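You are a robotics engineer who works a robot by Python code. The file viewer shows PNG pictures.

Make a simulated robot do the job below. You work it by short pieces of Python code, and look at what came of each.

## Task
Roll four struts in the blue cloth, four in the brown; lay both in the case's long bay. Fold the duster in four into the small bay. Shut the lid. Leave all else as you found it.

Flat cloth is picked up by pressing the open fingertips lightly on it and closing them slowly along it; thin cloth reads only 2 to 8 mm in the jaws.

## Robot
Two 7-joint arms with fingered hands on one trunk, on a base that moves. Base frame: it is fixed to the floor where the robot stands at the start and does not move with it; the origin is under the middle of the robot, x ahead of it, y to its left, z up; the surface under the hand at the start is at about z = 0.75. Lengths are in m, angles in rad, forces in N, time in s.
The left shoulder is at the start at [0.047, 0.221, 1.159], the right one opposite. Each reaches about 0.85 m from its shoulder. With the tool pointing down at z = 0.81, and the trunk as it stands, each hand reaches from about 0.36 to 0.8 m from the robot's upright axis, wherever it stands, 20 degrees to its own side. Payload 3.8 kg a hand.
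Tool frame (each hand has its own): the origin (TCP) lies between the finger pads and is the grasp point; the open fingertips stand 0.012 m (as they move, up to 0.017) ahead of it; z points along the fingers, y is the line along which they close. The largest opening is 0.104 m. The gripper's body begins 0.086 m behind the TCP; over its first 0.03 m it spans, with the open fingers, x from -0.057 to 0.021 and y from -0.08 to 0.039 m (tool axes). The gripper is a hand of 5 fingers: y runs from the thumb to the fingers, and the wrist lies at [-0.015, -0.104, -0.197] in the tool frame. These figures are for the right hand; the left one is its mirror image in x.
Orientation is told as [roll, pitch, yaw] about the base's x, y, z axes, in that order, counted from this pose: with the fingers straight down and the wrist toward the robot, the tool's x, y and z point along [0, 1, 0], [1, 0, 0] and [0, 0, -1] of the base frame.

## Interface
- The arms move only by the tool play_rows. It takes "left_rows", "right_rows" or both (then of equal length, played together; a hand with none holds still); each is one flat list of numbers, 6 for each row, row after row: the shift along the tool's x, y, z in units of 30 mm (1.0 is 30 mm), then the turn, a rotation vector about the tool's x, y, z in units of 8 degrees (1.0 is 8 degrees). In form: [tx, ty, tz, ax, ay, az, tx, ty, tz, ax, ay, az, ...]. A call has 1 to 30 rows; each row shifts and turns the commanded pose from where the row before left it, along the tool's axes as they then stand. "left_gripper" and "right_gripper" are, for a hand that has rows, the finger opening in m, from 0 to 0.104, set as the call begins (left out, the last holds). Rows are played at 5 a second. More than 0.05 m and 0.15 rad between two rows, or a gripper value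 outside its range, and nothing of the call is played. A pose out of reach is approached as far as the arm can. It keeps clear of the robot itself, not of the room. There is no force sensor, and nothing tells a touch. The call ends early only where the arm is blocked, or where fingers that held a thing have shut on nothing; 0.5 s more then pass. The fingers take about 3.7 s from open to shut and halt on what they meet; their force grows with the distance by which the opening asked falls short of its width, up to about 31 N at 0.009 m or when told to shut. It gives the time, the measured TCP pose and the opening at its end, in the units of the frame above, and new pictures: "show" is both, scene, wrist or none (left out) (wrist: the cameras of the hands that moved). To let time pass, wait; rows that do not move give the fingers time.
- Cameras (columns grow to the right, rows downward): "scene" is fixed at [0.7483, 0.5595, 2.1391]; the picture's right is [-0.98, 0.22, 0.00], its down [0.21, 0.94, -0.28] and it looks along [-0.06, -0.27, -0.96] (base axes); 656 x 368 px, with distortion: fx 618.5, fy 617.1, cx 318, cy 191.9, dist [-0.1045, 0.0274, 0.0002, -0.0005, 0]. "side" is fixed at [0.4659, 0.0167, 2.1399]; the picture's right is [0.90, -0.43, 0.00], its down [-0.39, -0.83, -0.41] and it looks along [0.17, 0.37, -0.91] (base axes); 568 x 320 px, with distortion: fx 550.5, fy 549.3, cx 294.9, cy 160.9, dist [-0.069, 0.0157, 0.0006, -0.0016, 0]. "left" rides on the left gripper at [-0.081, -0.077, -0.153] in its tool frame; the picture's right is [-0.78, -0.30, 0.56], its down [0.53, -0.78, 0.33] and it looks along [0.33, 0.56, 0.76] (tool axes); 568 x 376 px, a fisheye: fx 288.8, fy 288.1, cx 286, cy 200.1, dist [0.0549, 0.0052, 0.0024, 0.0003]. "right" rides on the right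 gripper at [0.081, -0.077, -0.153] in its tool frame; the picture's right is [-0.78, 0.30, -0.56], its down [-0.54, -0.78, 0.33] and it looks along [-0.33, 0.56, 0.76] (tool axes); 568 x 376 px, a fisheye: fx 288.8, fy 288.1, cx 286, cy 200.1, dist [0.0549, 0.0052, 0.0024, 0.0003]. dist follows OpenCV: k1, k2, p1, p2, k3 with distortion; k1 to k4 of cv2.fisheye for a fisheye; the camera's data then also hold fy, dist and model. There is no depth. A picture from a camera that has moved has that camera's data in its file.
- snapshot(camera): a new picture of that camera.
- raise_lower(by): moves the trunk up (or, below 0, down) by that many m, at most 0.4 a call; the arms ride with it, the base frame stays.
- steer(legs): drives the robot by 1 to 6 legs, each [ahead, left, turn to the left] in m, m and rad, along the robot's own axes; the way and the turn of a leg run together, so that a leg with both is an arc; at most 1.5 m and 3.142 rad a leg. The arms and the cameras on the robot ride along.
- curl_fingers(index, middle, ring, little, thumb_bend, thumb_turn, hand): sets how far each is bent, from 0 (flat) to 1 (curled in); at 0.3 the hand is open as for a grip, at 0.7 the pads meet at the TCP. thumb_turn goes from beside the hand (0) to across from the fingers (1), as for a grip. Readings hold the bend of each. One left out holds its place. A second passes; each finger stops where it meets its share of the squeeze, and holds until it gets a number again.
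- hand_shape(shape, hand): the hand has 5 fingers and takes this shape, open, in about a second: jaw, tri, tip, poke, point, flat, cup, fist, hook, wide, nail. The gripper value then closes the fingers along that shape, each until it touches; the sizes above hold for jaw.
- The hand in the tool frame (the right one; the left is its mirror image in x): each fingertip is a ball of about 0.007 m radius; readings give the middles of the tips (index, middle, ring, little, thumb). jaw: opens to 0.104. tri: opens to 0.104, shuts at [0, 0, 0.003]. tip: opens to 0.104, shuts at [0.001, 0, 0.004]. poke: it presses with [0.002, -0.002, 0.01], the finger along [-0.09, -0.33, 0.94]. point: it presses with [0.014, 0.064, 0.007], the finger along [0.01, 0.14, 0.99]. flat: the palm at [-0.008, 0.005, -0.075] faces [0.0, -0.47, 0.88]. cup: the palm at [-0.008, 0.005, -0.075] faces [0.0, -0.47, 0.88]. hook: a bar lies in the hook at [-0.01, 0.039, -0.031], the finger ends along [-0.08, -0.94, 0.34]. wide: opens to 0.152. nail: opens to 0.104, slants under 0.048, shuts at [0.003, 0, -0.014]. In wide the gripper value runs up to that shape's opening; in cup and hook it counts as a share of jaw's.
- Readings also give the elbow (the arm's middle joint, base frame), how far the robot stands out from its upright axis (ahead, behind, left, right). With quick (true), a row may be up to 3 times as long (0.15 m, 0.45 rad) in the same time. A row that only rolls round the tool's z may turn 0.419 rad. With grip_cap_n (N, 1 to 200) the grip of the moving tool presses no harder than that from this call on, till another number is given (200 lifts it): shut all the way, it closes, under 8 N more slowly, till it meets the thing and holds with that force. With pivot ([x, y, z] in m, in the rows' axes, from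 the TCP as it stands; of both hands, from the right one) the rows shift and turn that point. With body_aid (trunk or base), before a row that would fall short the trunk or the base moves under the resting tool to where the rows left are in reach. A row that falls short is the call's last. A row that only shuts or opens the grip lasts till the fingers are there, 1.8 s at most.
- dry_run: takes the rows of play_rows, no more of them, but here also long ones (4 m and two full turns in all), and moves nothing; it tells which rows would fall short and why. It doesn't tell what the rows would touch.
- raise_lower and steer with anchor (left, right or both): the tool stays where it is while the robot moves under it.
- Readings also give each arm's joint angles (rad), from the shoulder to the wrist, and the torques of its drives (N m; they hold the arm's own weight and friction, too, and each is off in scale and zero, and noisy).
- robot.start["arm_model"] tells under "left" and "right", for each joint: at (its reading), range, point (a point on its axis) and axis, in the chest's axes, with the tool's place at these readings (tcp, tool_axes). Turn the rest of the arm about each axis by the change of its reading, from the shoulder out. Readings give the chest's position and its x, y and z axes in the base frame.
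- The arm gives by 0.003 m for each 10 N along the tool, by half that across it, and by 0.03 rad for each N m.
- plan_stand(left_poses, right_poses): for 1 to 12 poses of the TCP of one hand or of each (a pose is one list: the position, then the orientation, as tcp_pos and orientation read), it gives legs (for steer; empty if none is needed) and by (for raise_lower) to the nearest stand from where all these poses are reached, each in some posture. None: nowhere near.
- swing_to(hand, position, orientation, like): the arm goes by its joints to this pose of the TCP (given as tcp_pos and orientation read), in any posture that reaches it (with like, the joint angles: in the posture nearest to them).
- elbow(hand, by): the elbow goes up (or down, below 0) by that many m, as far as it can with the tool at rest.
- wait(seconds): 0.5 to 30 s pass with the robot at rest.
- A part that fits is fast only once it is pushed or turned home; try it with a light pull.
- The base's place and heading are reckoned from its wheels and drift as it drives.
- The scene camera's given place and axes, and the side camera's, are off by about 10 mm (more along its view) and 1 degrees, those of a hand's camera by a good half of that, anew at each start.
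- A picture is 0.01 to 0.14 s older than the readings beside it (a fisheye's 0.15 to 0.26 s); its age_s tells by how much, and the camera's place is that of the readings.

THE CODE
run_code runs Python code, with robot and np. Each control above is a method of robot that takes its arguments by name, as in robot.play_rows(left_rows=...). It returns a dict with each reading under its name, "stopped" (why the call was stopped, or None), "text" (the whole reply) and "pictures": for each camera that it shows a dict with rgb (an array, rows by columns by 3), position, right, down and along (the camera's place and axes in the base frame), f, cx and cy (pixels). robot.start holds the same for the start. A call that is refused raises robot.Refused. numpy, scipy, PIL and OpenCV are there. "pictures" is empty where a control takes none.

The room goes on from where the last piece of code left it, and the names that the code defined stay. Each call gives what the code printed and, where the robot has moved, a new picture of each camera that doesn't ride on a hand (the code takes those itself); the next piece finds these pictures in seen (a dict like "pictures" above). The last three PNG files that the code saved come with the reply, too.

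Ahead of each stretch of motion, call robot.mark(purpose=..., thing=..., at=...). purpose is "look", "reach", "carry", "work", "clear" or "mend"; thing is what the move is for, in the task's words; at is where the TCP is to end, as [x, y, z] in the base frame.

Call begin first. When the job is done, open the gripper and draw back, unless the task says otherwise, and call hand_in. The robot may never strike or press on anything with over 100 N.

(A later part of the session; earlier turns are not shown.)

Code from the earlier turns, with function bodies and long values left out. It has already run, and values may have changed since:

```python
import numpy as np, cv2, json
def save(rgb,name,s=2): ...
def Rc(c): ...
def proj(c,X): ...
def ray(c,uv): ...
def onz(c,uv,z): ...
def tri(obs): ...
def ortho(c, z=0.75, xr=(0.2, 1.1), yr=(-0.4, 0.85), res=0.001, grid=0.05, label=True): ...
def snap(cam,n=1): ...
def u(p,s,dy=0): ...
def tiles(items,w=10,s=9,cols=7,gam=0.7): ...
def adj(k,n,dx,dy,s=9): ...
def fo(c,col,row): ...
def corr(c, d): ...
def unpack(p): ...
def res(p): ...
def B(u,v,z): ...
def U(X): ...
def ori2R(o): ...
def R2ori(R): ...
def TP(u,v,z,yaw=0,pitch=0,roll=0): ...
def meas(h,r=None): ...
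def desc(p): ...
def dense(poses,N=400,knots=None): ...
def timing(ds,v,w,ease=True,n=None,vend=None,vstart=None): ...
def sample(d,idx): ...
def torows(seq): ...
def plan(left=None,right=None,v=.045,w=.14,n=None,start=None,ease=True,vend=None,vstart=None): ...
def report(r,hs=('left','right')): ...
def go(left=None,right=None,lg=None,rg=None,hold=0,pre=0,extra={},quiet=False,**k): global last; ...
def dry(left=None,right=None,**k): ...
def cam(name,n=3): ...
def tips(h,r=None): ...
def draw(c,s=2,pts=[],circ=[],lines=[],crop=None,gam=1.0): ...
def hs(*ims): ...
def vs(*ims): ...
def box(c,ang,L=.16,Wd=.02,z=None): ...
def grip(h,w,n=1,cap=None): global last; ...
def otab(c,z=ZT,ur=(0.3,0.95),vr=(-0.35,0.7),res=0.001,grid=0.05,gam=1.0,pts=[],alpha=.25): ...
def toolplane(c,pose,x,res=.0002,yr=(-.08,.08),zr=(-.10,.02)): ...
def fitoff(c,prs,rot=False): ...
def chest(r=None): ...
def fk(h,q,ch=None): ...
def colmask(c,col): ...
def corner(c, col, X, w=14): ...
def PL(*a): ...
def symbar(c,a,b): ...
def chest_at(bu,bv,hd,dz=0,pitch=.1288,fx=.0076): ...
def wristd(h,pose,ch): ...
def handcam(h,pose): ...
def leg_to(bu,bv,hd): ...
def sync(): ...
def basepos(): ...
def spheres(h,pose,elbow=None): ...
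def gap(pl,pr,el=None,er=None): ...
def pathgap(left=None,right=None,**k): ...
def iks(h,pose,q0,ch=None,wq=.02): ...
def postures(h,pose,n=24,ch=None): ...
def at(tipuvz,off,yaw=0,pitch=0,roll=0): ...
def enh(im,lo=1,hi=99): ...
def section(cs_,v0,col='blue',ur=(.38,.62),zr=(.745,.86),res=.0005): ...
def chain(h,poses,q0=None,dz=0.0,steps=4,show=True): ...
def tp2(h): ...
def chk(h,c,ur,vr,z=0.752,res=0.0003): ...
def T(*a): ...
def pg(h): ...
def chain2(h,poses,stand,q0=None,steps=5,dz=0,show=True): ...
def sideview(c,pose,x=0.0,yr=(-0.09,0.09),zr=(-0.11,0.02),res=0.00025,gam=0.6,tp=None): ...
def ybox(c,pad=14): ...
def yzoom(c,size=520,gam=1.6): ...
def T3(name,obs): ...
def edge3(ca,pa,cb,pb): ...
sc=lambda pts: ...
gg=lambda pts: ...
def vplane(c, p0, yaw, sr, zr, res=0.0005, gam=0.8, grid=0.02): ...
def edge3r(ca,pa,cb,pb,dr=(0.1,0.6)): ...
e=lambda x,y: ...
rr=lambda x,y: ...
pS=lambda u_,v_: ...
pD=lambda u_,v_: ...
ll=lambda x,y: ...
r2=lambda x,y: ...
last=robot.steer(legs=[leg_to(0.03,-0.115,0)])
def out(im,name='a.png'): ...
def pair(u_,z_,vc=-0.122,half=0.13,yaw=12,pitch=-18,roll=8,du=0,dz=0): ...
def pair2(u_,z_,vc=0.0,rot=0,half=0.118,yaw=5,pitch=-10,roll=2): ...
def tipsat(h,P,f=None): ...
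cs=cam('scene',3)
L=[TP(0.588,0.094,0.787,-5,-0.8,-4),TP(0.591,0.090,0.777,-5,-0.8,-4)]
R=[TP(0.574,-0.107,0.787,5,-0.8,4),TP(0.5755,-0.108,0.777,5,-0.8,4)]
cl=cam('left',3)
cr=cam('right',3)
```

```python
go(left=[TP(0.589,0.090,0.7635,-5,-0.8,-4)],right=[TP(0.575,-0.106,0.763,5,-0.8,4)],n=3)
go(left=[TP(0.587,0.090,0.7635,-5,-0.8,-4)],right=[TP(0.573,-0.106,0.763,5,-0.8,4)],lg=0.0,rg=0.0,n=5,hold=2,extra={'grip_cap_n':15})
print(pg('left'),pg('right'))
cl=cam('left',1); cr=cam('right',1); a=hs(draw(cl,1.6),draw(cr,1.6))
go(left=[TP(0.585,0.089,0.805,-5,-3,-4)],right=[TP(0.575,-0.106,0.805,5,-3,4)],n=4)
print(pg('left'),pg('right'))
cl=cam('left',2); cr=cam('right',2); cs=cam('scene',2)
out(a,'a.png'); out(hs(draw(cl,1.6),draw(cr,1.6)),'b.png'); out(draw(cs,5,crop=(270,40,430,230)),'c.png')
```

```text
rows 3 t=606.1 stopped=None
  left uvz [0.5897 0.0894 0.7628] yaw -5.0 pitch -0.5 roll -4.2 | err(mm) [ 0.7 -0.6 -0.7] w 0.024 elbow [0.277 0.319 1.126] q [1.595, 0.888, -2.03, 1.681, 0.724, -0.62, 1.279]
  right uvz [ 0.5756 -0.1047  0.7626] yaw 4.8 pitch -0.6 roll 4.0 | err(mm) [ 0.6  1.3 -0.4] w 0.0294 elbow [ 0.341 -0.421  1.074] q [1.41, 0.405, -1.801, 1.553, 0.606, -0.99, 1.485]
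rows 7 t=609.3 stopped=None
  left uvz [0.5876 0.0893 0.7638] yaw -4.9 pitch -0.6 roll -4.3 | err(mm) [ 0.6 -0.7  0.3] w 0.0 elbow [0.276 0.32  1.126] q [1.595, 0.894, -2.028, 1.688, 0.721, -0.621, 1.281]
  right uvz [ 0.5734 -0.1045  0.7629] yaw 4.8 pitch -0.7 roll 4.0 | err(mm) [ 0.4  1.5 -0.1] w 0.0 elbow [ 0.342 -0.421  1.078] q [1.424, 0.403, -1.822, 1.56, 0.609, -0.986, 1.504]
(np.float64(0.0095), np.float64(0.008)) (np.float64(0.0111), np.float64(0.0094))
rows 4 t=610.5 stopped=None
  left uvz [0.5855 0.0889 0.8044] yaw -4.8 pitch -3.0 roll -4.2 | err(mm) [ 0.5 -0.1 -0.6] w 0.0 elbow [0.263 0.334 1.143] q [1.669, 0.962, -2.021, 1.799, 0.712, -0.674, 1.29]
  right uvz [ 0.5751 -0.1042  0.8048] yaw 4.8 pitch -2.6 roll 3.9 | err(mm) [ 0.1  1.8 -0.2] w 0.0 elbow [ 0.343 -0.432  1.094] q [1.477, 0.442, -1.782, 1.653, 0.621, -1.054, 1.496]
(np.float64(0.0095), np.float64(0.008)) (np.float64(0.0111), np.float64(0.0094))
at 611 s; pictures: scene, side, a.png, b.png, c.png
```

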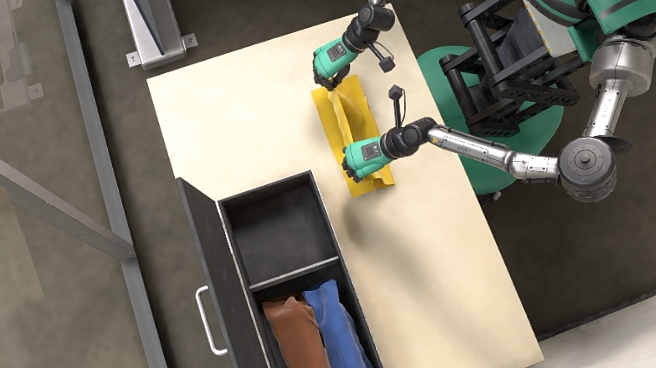

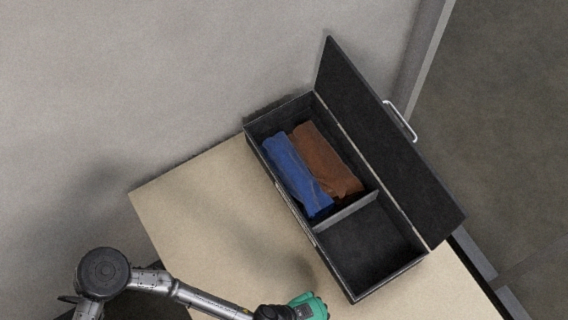

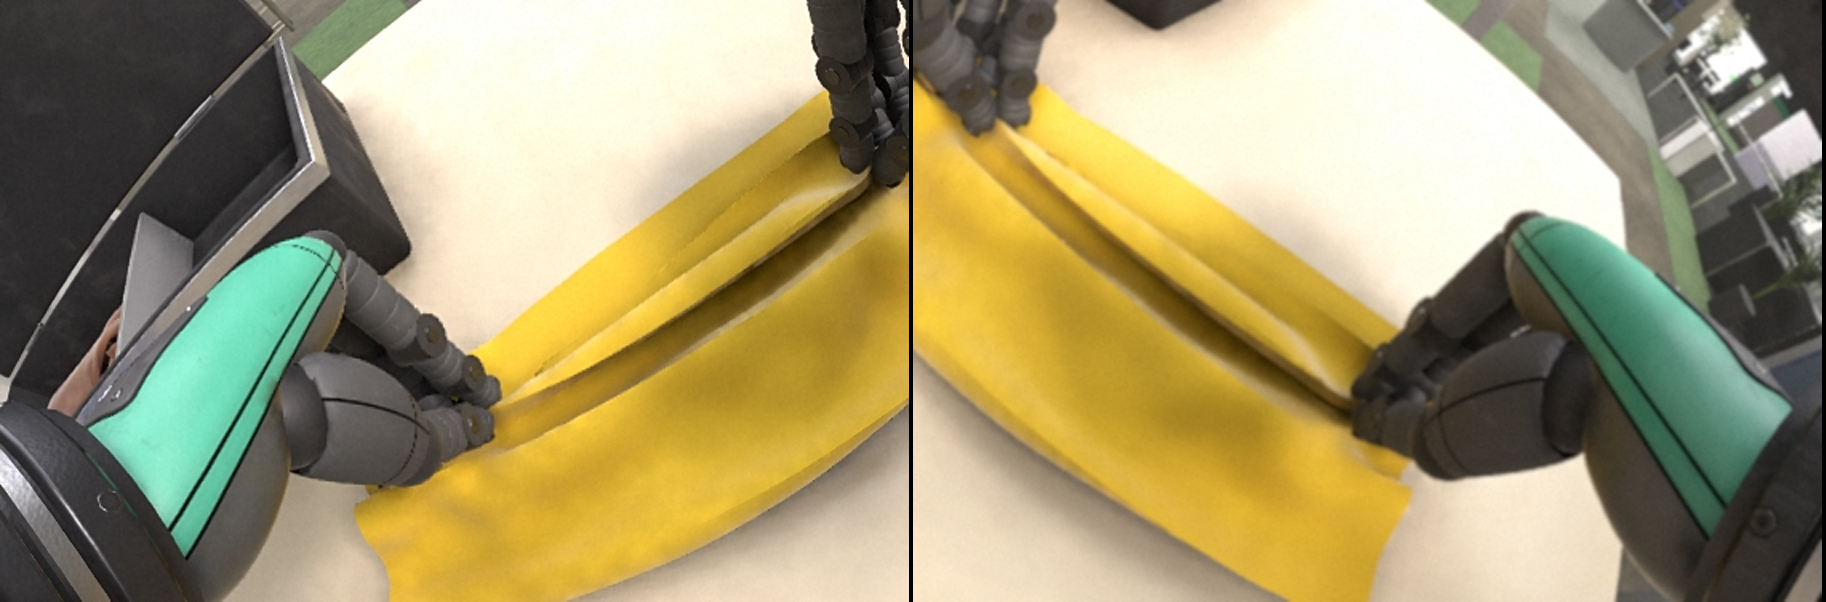

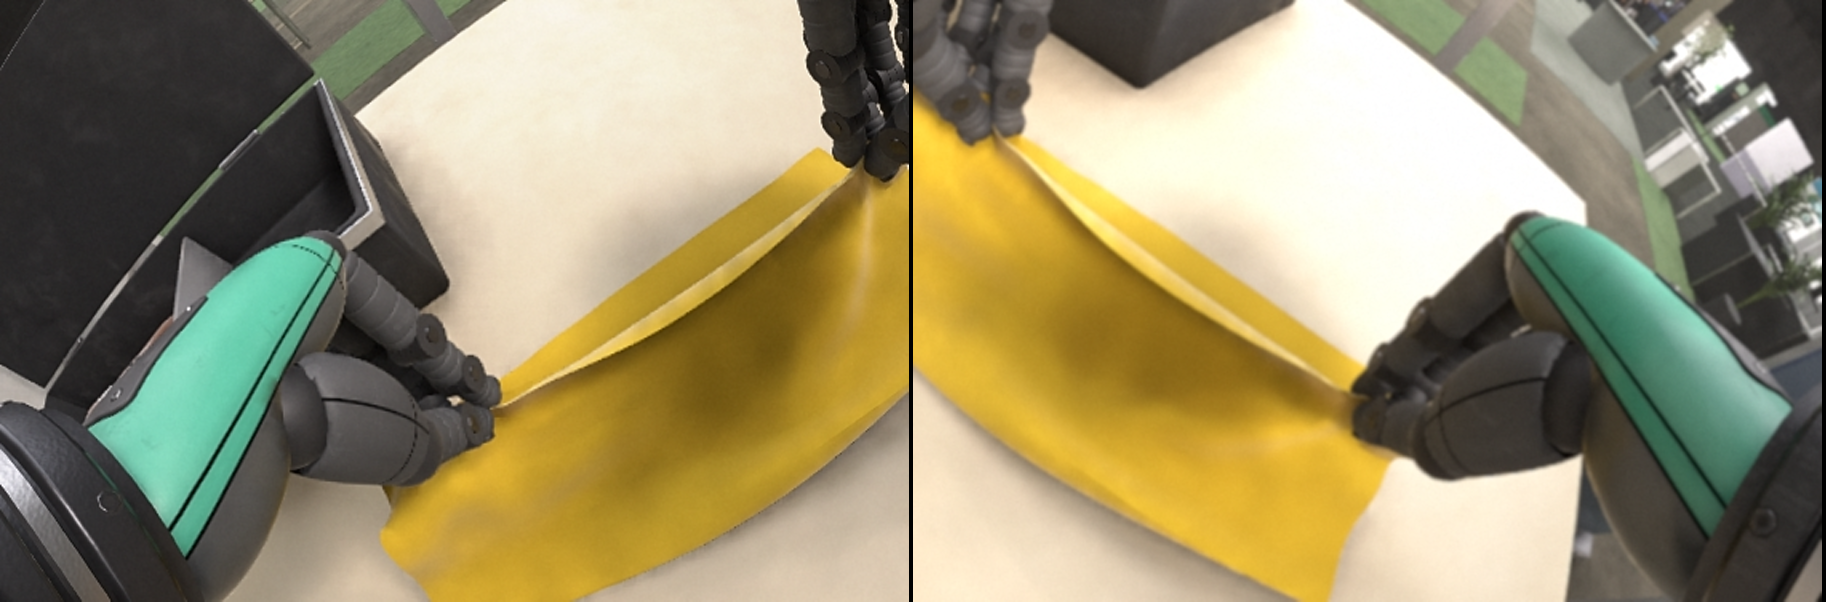

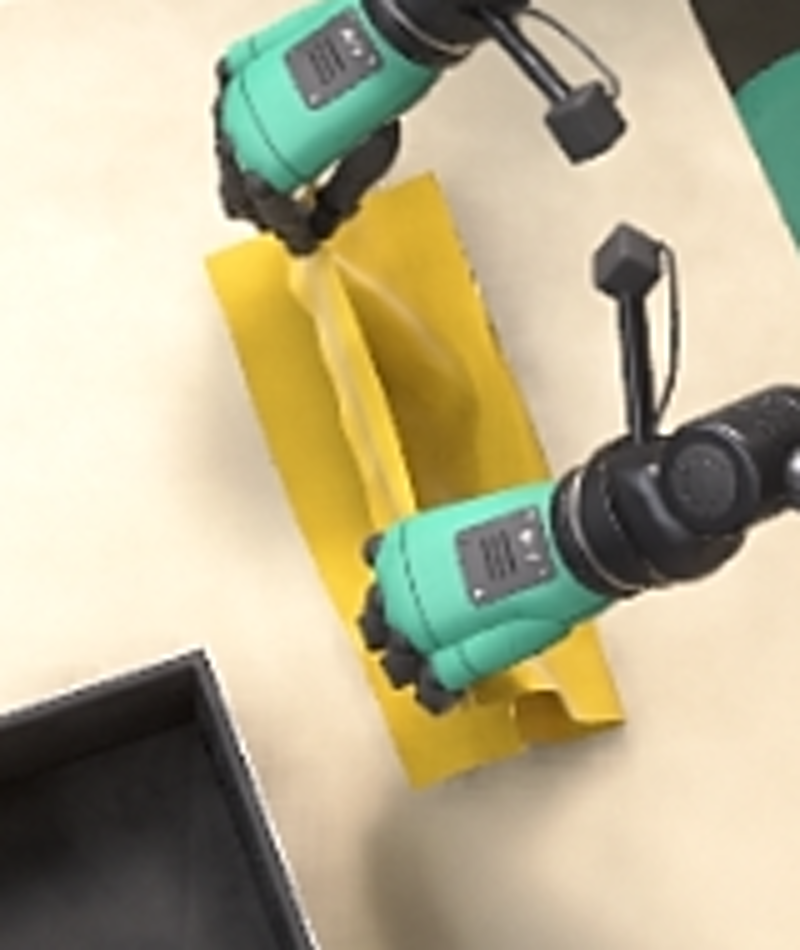

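```python
def pr(u_,z_,p_,vc=-0.009,rot=0,half=0.0965): return pair2(u_,z_,vc=vc,rot=rot,half=half,yaw=6,pitch=p_,roll=5)
W=[pr(0.595,0.88,-8,rot=-2),pr(0.625,0.97,-12,rot=-1),pr(0.66,1.012,-14,vc=-0.012)]
L=[w[0] for w in W]; R=[w[1] for w in W]
print(pathgap(left=L,right=R))
robot.mark(purpose='mend',thing='duster',at=list(B(0.66,0.085,1.012)))
go(left=L,right=R,v=.035)
print(pg('left'),pg('right'))
cl=cam('left',2); cr=cam('right',2); cs=cam('scene',2)
out(hs(draw(cl,1.6),draw(cr,1.6)),'a.png'); out(draw(cs,4,crop=(220,20,440,250)),'b.png')
out(hs(vplane(cl,(0.66,0.0),-90,(-0.2,0.2),(0.73,1.04),res=0.0005),vplane(cr,(0.66,0.0),-90,(-0.2,0.2),(0.73,1.04),res=0.0005)),'c.png')
```

```text
((0.019, (12, 12)), 0)
rows 9 t=613.0 stopped=None
  left uvz [0.6607 0.0839 1.0115] yaw -6.2 pitch -14.0 roll -4.9 | err(mm) [ 0.7 -0.6 -0.5] w 0.0 elbow [0.258 0.334 1.207] q [2.002, 0.967, -1.901, 1.758, 1.08, -0.761, 0.979]
  right uvz [ 0.6605 -0.1073  1.0121] yaw 6.0 pitch -13.9 roll 4.8 | err(mm) [0.5 1.2 0.1] w 0.0 elbow [ 0.349 -0.438  1.177] q [1.768, 0.466, -1.607, 1.595, 0.845, -1.086, 1.248]
(np.float64(0.0085), np.float64(0.008)) (np.float64(0.0111), np.float64(0.0094))
at 613 s; pictures: scene, side, a.png, b.png, c.png
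```

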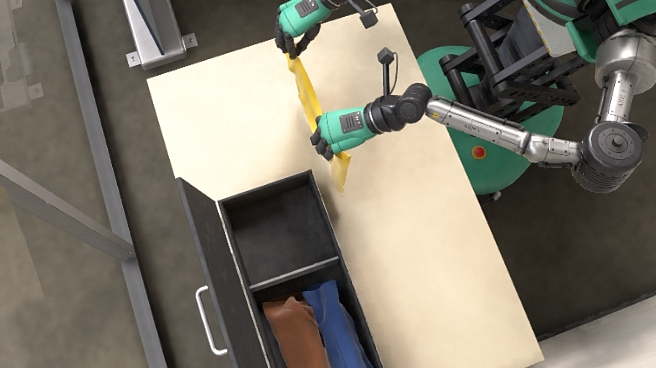

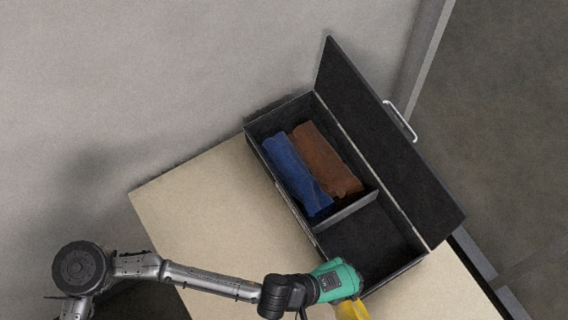

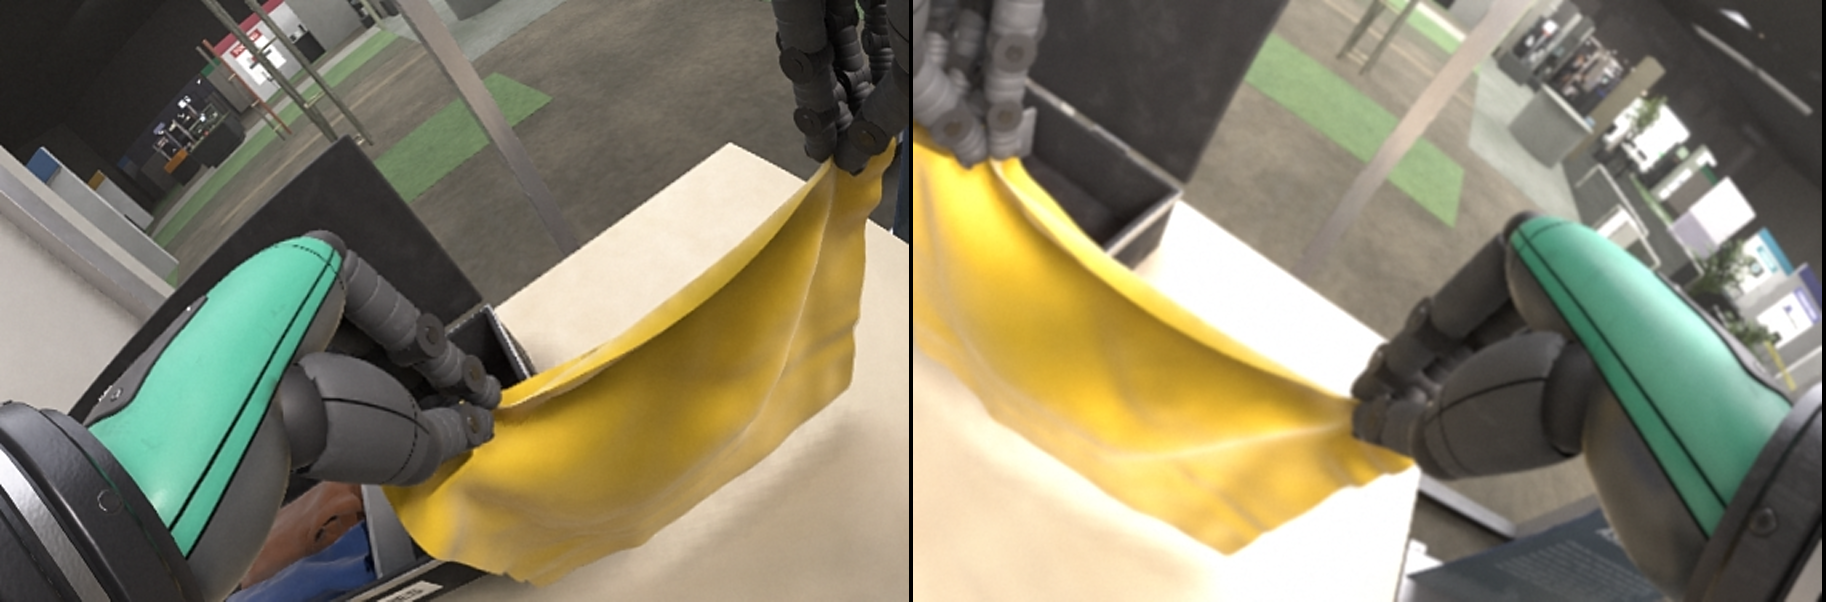

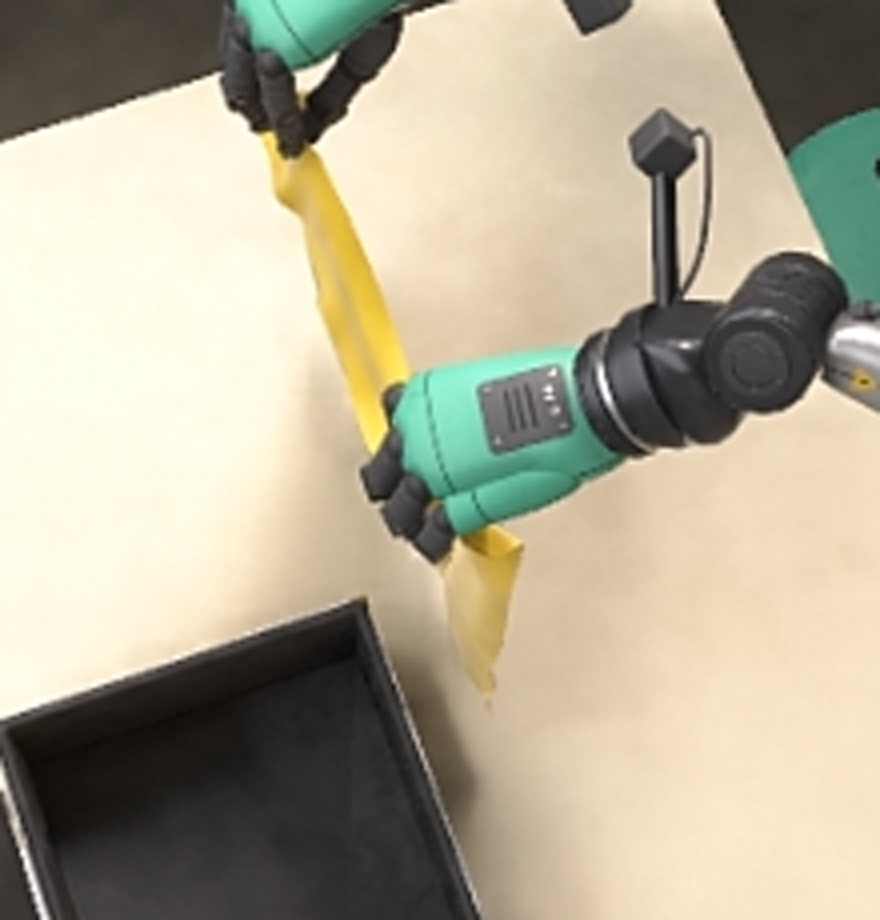

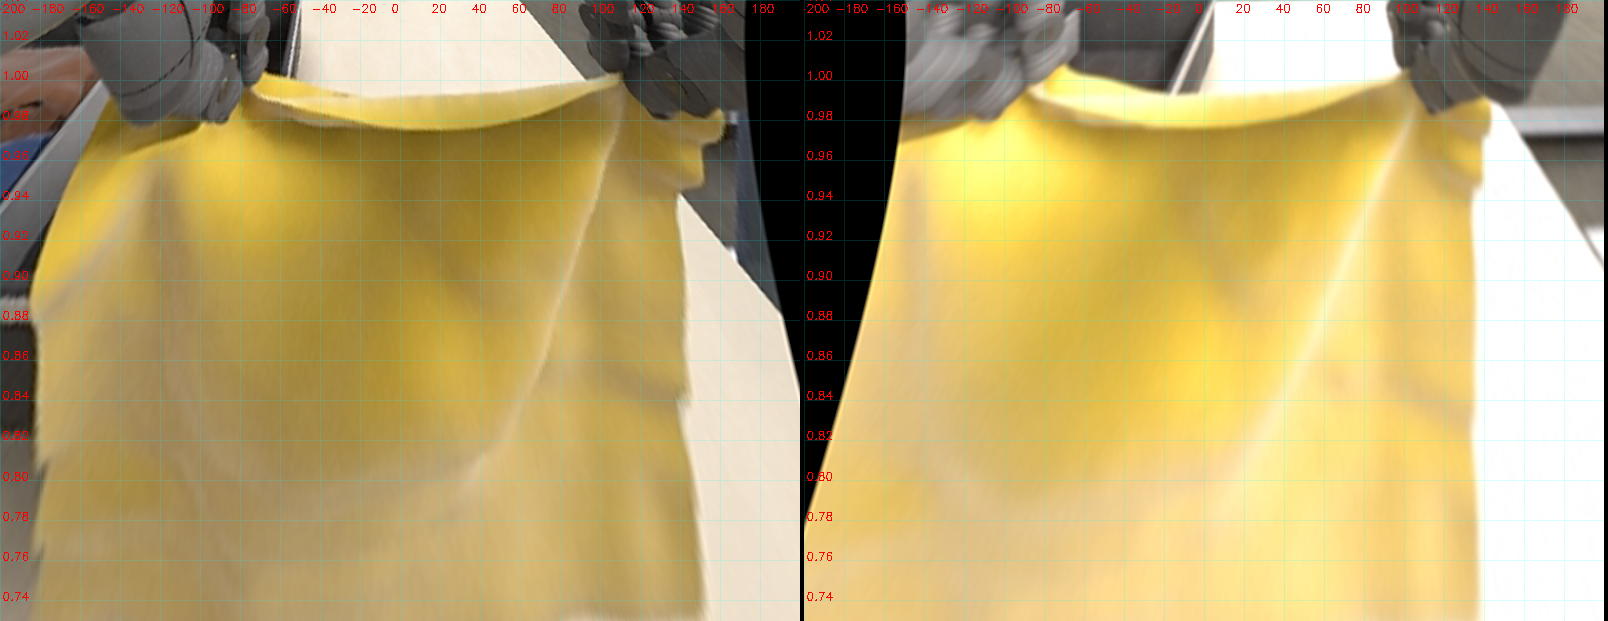

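```python
cl=cam('left',2); cr=cam('right',2); cs=cam('scene',2)
T3('rb',[(cl,(531,242)),(cr,(198,346))])
T3('lb',[(cl,(336,366)),(cs,(342.5,196))])
out(hs(draw(cl,4,crop=(230,200,568,376)),draw(cr,4,crop=(0,220,240,376))),'a.png')
out(hs(otab(cl,0.752,(0.55,0.72),(-0.18,0.2),0.0005,0.02),otab(cr,0.752,(0.55,0.72),(-0.18,0.2),0.0005,0.02)),'b.png')
```

```text
rb [ 0.6433 -0.1259  0.7877] [[-0.6 -0.9]
 [-0.6  0.9]]
lb [0.6394 0.155  0.8054] [[ 0.2 -1.1]
 [ 0.6  0.1]]
scaled 0.819
at 615 s; pictures: a.png, b.png
```

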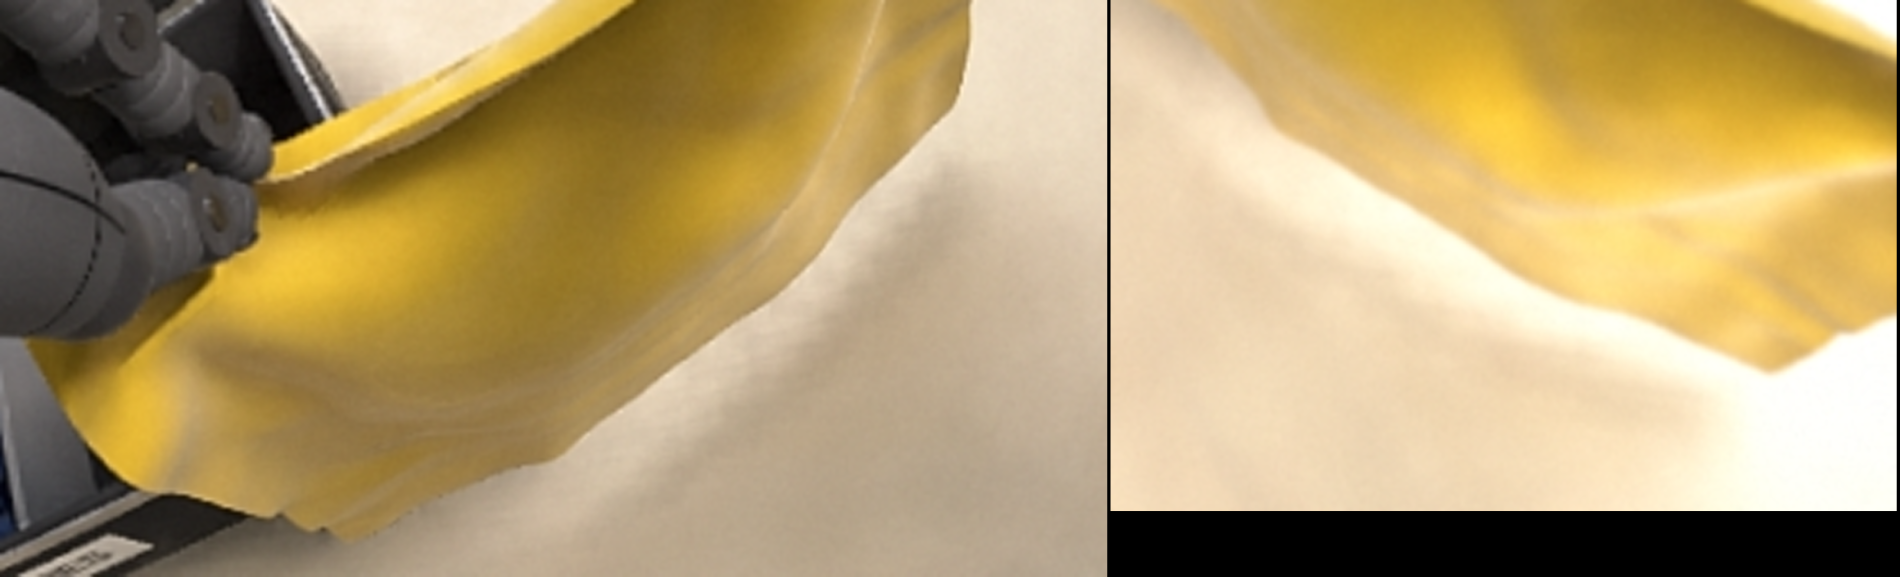

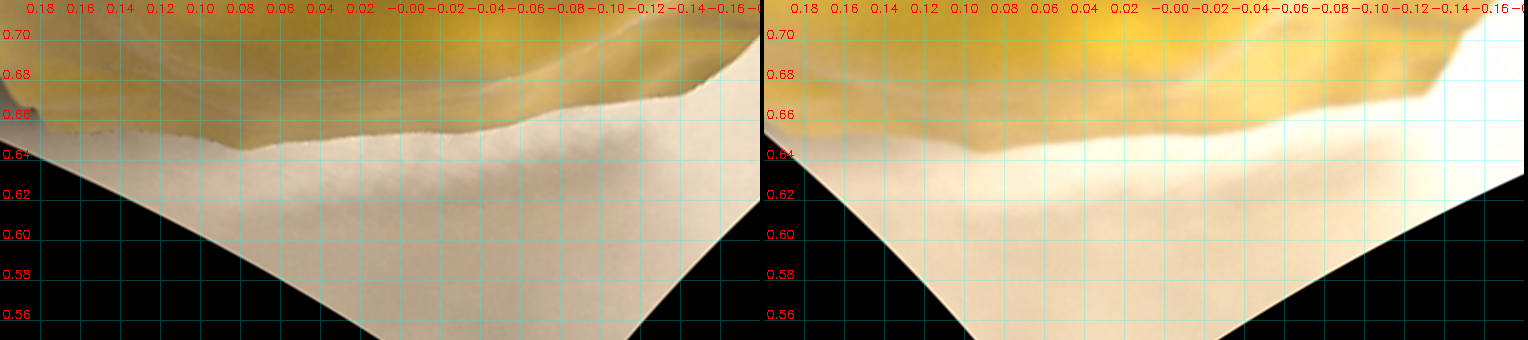

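```python
T3('rb',[(cl,(521.5,233)),(cr,(201.5,334))])
T3('mid',[(cl,(230+555/.819/4,200+460/.819/4)),(cr,((1275-1110)/.819/4,220+125/.819/4))])
out(draw(cs,6,crop=(270,30,380,220)),'a.png')
```

```text
rb [ 0.6574 -0.1222  0.7948] [[-0.4 -0.6]
 [-0.4  0.6]]
mid [0.6315 0.0734 0.801 ] [[-0.1 -0.4]
 [-0.3  0.3]]
at 615 s; pictures: a.png
```

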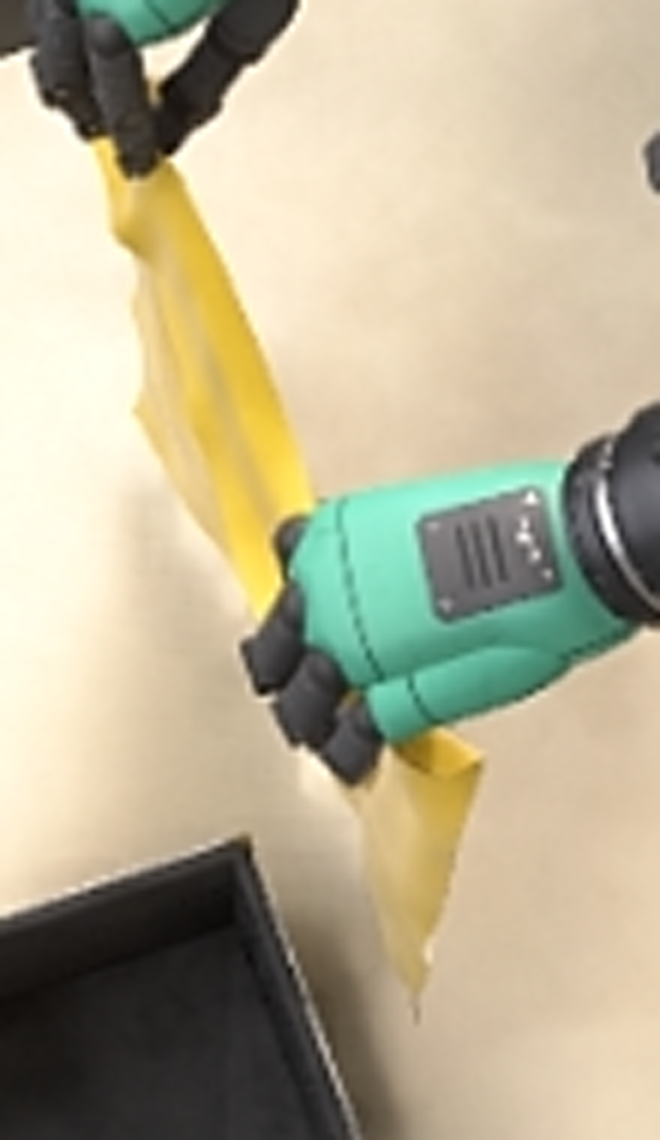

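```python
W1=[pr(0.55,1.0,-10,vc=-0.016),pr(0.425,0.984,-4,vc=-0.02)]
W2=[pr(0.44,0.966,-4,vc=-0.02),pr(0.47,0.946,-4,vc=-0.02),pr(0.54,0.872,-3,vc=-0.02),pr(0.622,0.780,-2,vc=-0.02)]
W=W1+W2; L=[w[0] for w in W]; R=[w[1] for w in W]
print(pathgap(left=L,right=R))
r=dry(left=L,right=R); print(r['text'][:600])
print(chain('left',L)); print(chain('right',R))
```

```text
((0.024, (12, 12)), 13)
15 rows: every row is in reach
left fingertips at the last pose, as now bent (base frame): [[0.612, 0.133, 0.777], [0.611, 0.154, 0.775], [0.611, 0.171, 0.777], [0.612, 0.187, 0.789], [0.603, 0.141, 0.776]]
right fingertips at the last pose, as now bent (base frame): [[0.633, -0.042, 0.776], [0.635, -0.058, 0.775], [0.636, -0.073, 0.777], [0.642, -0.089, 0.788], [0.624, -0.049, 0.775]]
every row is in reach
left fingertips at the last pose, as now bent (base frame): [[0.612, 0.133, 0.777], [0.611, 0.154, 0.775], [0.611, 0.171, 0.777], [0.612, 0.187, 0.789], [0.603, 0.141, 0.776]]
right fingertips at the last pose, as now bent (base frame): [[0.633, -0.042, 0.776], [0.635, -0.058, 0.775], [0.636, -0.073, 0.777], [0.642, -0.089, 0.788], [0.624, -0.049, 0.775]]
l [0.55 0.08 1.  ] err 0.0001 [ 2.06  1.21 -1.92  2.17  1.01 -0.93  1.1 ] elb [0.199 0.372 1.196] wr [0.417 0.127 1.174]
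l [0.425 0.076 0.984] err 0.0713 [ 2.12  1.43 -1.93  2.5   1.14 -1.13  1.09] elb [0.14  0.394 1.178] wr [0.327 0.123 1.178]
l [0.44  0.076 0.966] err 0.0064 [ 2.11  1.42 -2.01  2.5   0.98 -1.07  1.17] elb [0.144 0.394 1.176] wr [0.328 0.121 1.154]
l [0.47  0.076 0.946] err 0.0000 [ 2.05  1.33 -2.04  2.4   0.92 -1.    1.2 ] elb [0.168 0.387 1.18 ] wr [0.356 0.121 1.133]
l [0.54  0.077 0.872] err 0.0000 [ 1.88  1.1  -2.08  2.07  0.81 -0.8   1.26] elb [0.23  0.357 1.174] wr [0.429 0.12  1.061]
l [0.622 0.076 0.78 ] err 0.0001 [ 1.67  0.8  -2.09  1.58  0.82 -0.55  1.25] elb [0.296 0.3   1.14 ] wr [0.515 0.12  0.971]
[(array([ 2.0591,  1.2102, -1.9165,  2.1702,  1.012 , -0.934 ,  1.0983]), np.float64(6.045162240620789e-05)), (array([ 2.1249,  1.4341, -1.93  ,  2.5033,  1.1409, -1.1287,  1.0898]), np.float64(0.07127349000795287)), (array([ 2.1054,  1.4204, -2.0079,  2.5033,  0.9793, -1.0698,  1.167 ]), np.float64(0.006423438173360664)), (array([ 2.0542,  1.3344, -2.0355,  2.3965,  0.9182, -0.9962,  1.1956]), np.float64(9.801680391164823e-06)), (array([ 1.8825,  1.0993, -2.0799,  2.0724,  0.8077, -0.7964,  1.2623]), np.float64(2.9136590461367395e-05)), (array([ 1.6735,  0.7992, -2.089 ,  1.5824,  0.8231, -0.554 ,  1.2488]), np.float64(0.00011681137383014954))]
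r [ 0.55  -0.112  1.   ] err 0.0001 [ 1.78  0.61 -1.61  2.01  0.84 -1.28  1.44] elb [ 0.331 -0.476  1.179] wr [ 0.417 -0.159  1.174]
r [ 0.425 -0.116  0.984] err 0.0001 [ 1.78  0.66 -1.6   2.36  0.91 -1.49  1.66] elb [ 0.323 -0.49   1.179] wr [ 0.311 -0.161  1.171]
r [ 0.44  -0.116  0.966] err 0.0000 [ 1.75  0.66 -1.64  2.32  0.86 -1.45  1.64] elb [ 0.323 -0.49   1.17 ] wr [ 0.326 -0.161  1.153]
r [ 0.47  -0.116  0.946] err 0.0000 [ 1.72  0.65 -1.67  2.22  0.81 -1.37  1.59] elb [ 0.325 -0.487  1.161] wr [ 0.356 -0.161  1.133]
r [ 0.54  -0.116  0.872] err 0.0000 [ 1.6   0.58 -1.75  1.91  0.71 -1.15  1.5 ] elb [ 0.334 -0.468  1.129] wr [ 0.43  -0.16   1.061]
r [ 0.622 -0.116  0.78 ] err 0.0001 [ 1.46  0.39 -1.8   1.42  0.7  -0.87  1.37] elb [ 0.347 -0.418  1.087] wr [ 0.515 -0.16   0.971]
[(array([ 1.7787,  0.6105, -1.6091,  2.0052,  0.8415, -1.2825,  1.4406]), np.float64(5.460350481301148e-05)), (array([ 1.7802,  0.6638, -1.5974,  2.3597,  0.9134, -1.4919,  1.657 ]), np.float64(5.061891959174084e-05)), (array([ 1.7495,  0.6629, -1.6361,  2.3153,  0.8578, -1.4459,  1.6397]), np.float64(8.600265734425416e-06)), (array([ 1.716 ,  0.6537, -1.6715,  2.217 ,  0.8099, -1.3679,  1.5926]), np.float64(1.2492093681044657e-05)), (array([ 1.6018,  0.5774, -1.754 ,  1.914 ,  0.7112, -1.1512,  1.5039]), np.float64(3.6693784455020706e-05)), (array([ 1.4628,  0.3925, -1.8024,  1.4223,  0.7042, -0.8695,  1.3702]), np.float64(9.995774988375744e-05))]
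at 615 s; pictures: scene, side
```

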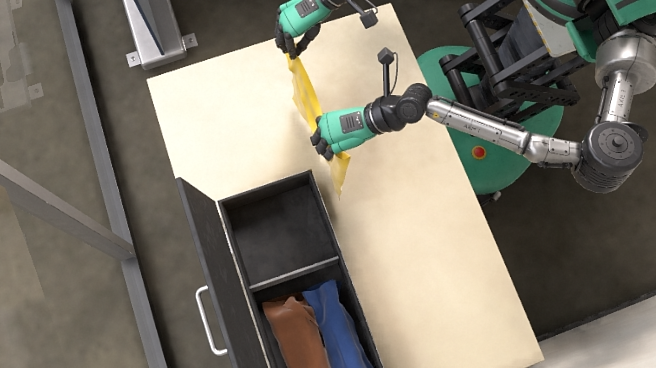

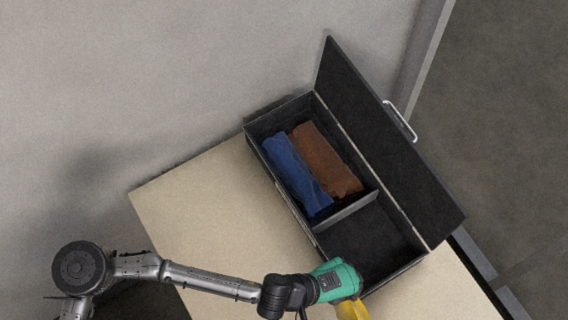

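```python
vc=-0.088
W1=[pr(0.55,1.0,-10,vc=-0.055),pr(0.45,0.984,-4,vc=vc)]
W2=[pr(0.465,0.966,-4,vc=vc),pr(0.495,0.946,-4,vc=vc),pr(0.565,0.872,-3,vc=vc),pr(0.65,0.780,-2,vc=vc)]
W=W1+W2; L=[w[0] for w in W]; R=[w[1] for w in W]
print(pathgap(left=L,right=R))
r=dry(left=L,right=R); print(r['text'][:60])
a=chain('left',L); b=chain('right',R)
if 'every row' in r['text'] and max(x[1] for x in a+b)<0.004:
    robot.mark(purpose='carry',thing='duster',at=list(B(0.65,vc+0.0965,0.78)))
    go(left=L[:2],right=R[:2],v=.03,hold=2)
    go(left=L[2:4],right=R[2:4],v=.015)
    print(pg('left'),pg('right'))
    cl=cam('left',1); cr=cam('right',1); cs=cam('scene',2)
    out(hs(draw(cl,1.6),draw(cr,1.6)),'a.png'); out(draw(cs,4,crop=(290,0,480,200)),'b.png')
```

```text
((0.024, (12, 12)), 13)
15 rows: every row is in reach
left fingertips at the last pose, as now bent (base frame): [[0.647, 0.068, 0.777], [0.646, 0.089, 0.775], [0.646, 0.106, 0.777], [0.647, 0.122, 0.789], [0.638, 0.076, 0.776]]
right fingertips at the last pose, as now bent (base frame): [[0.669, -0.106, 0.776], [0.67, -0.122, 0.775], [0.671, -0.138, 0.777], [0.677, -0.154, 0.788], [0.659, -0.114, 0.775]]
every row is in reach
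left fingertips at the last pose, as n
l [0.55  0.041 1.   ] err 0.0001 [ 2.05  1.09 -1.9   2.17  0.97 -0.98  1.22] elb [0.228 0.355 1.205] wr [0.417 0.088 1.174]
l [0.45  0.009 0.984] err 0.0001 [ 2.07  1.12 -1.9   2.45  0.99 -1.17  1.41] elb [0.221 0.359 1.207] wr [0.336 0.053 1.171]
l [0.465 0.009 0.966] err 0.0000 [ 2.03  1.09 -1.93  2.4   0.93 -1.13  1.41] elb [0.229 0.355 1.202] wr [0.351 0.053 1.153]
l [0.495 0.009 0.946] err 0.0000 [ 1.98  1.03 -1.95  2.29  0.89 -1.06  1.4 ] elb [0.244 0.345 1.197] wr [0.381 0.053 1.133]
l [0.565 0.009 0.872] err 0.0000 [ 1.82  0.86 -2.    1.96  0.81 -0.87  1.38] elb [0.286 0.312 1.173] wr [0.454 0.052 1.061]
l [0.65  0.008 0.78 ] err 0.0002 [ 1.62  0.59 -2.02  1.43  0.87 -0.62  1.27] elb [0.33  0.25  1.127] wr [0.543 0.052 0.971]
r [ 0.55  -0.152  1.   ] err 0.0001 [ 1.78  0.74 -1.61  2.07  0.85 -1.24  1.39] elb [ 0.31  -0.509  1.178] wr [ 0.417 -0.198  1.174]
r [ 0.45  -0.184  0.984] err 0.0000 [ 1.79  0.94 -1.61  2.4   0.93 -1.35  1.47] elb [ 0.271 -0.551  1.175] wr [ 0.336 -0.229  1.171]
r [ 0.465 -0.184  0.966] err 0.0000 [ 1.75  0.92 -1.64  2.35  0.88 -1.3   1.46] elb [ 0.274 -0.549  1.168] wr [ 0.351 -0.229  1.153]
r [ 0.495 -0.184  0.946] err 0.0000 [ 1.71  0.89 -1.67  2.24  0.83 -1.23  1.42] elb [ 0.282 -0.542  1.16 ] wr [ 0.381 -0.229  1.133]
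r [ 0.565 -0.184  0.872] err 0.0000 [ 1.59  0.76 -1.74  1.92  0.75 -1.03  1.35] elb [ 0.305 -0.513  1.131] wr [ 0.455 -0.228  1.061]
r [ 0.65  -0.184  0.78 ] err 0.0001 [ 1.46  0.52 -1.78  1.39  0.78 -0.76  1.21] elb [ 0.334 -0.453  1.09 ] wr [ 0.543 -0.228  0.971]
rows 11 t=617.8 stopped=None
  left uvz [0.4507 0.0084 0.9835] yaw -5.9 pitch -3.9 roll -4.8 | err(mm) [ 0.7 -0.1 -0.5] w 0.0 elbow [0.222 0.358 1.207] q [2.089, 1.11, -1.906, 2.45, 1.002, -1.173, 1.41]
  right uvz [ 0.4503 -0.1832  0.9835] yaw 6.0 pitch -3.8 roll 4.9 | err(mm) [ 0.3  1.3 -0.5] w 0.0 elbow [ 0.273 -0.55   1.176] q [1.799, 0.934, -1.614, 2.398, 0.942, -1.349, 1.471]
rows 5 t=619.3 stopped=None
  left uvz [0.4958 0.0082 0.9451] yaw -6.0 pitch -3.9 roll -4.9 | err(mm) [ 0.8 -0.3 -0.9] w 0.0 elbow [0.246 0.344 1.199] q [1.963, 1.026, -1.95, 2.279, 0.883, -1.059, 1.401]
  right uvz [ 0.4953 -0.183   0.9455] yaw 6.2 pitch -3.8 roll 4.9 | err(mm) [ 0.3  1.5 -0.5] w 0.0 elbow [ 0.282 -0.54   1.161] q [1.702, 0.883, -1.674, 2.234, 0.829, -1.232, 1.421]
(np.float64(0.0069), np.float64(0.0064)) (np.float64(0.0111), np.float64(0.0094))
at 619 s; pictures: scene, side, a.png, b.png
```

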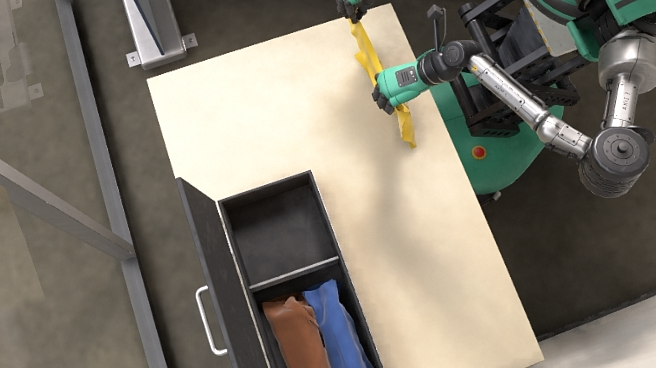

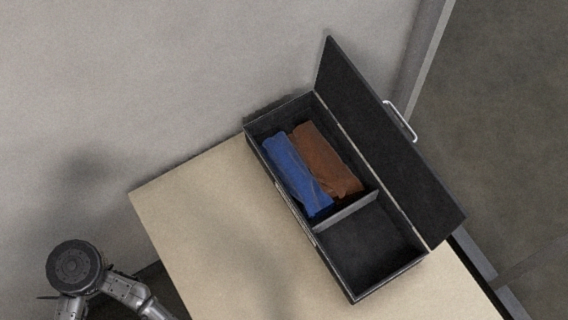

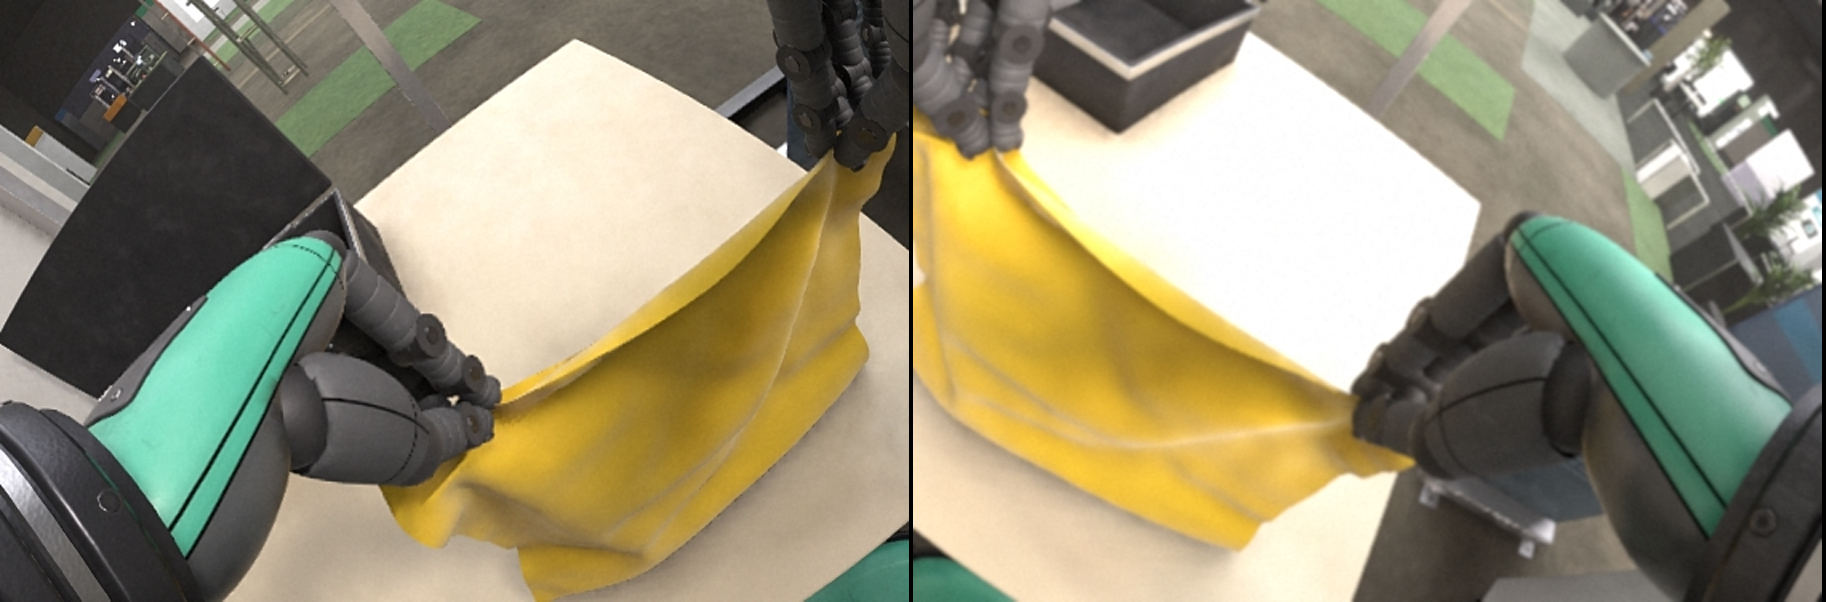

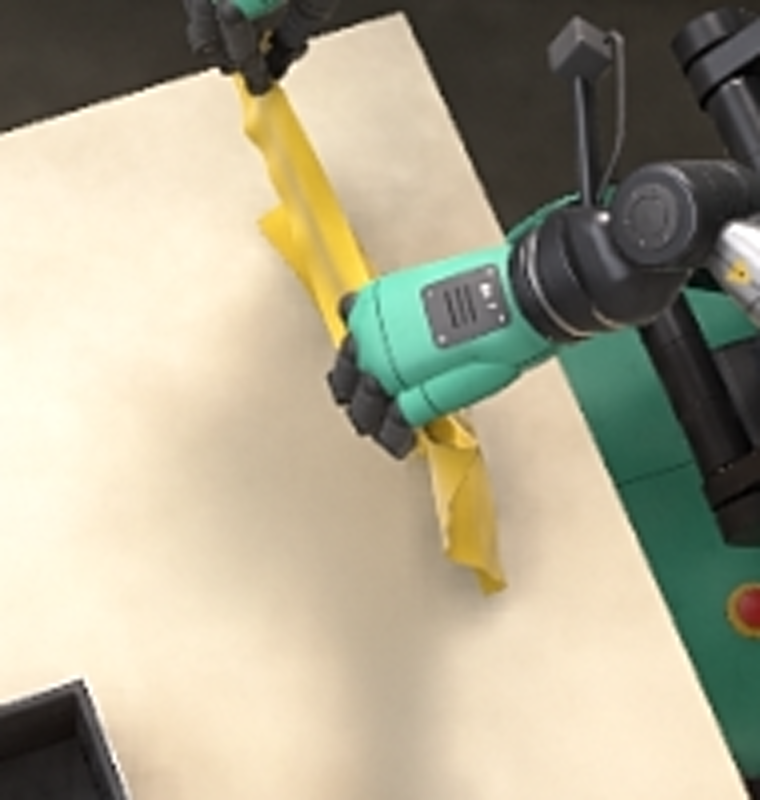

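```python
cl=cam('left',2); cr=cam('right',2); cs=cam('scene',3)
out(hs(otab(cl,0.755,(0.40,0.56),(-0.26,0.12),0.0005,0.02),otab(cr,0.755,(0.40,0.56),(-0.26,0.12),0.0005,0.02)),'a.png')
out(otab(cs,0.755,(0.38,0.58),(-0.36,0.14),0.0004,0.02),'b.png')
out(hs(draw(cl,4,crop=(230,230,450,376)),draw(cr,4,crop=(100,230,330,376))),'c.png')
```

```text
at 620 s; pictures: a.png, b.png, c.png
```

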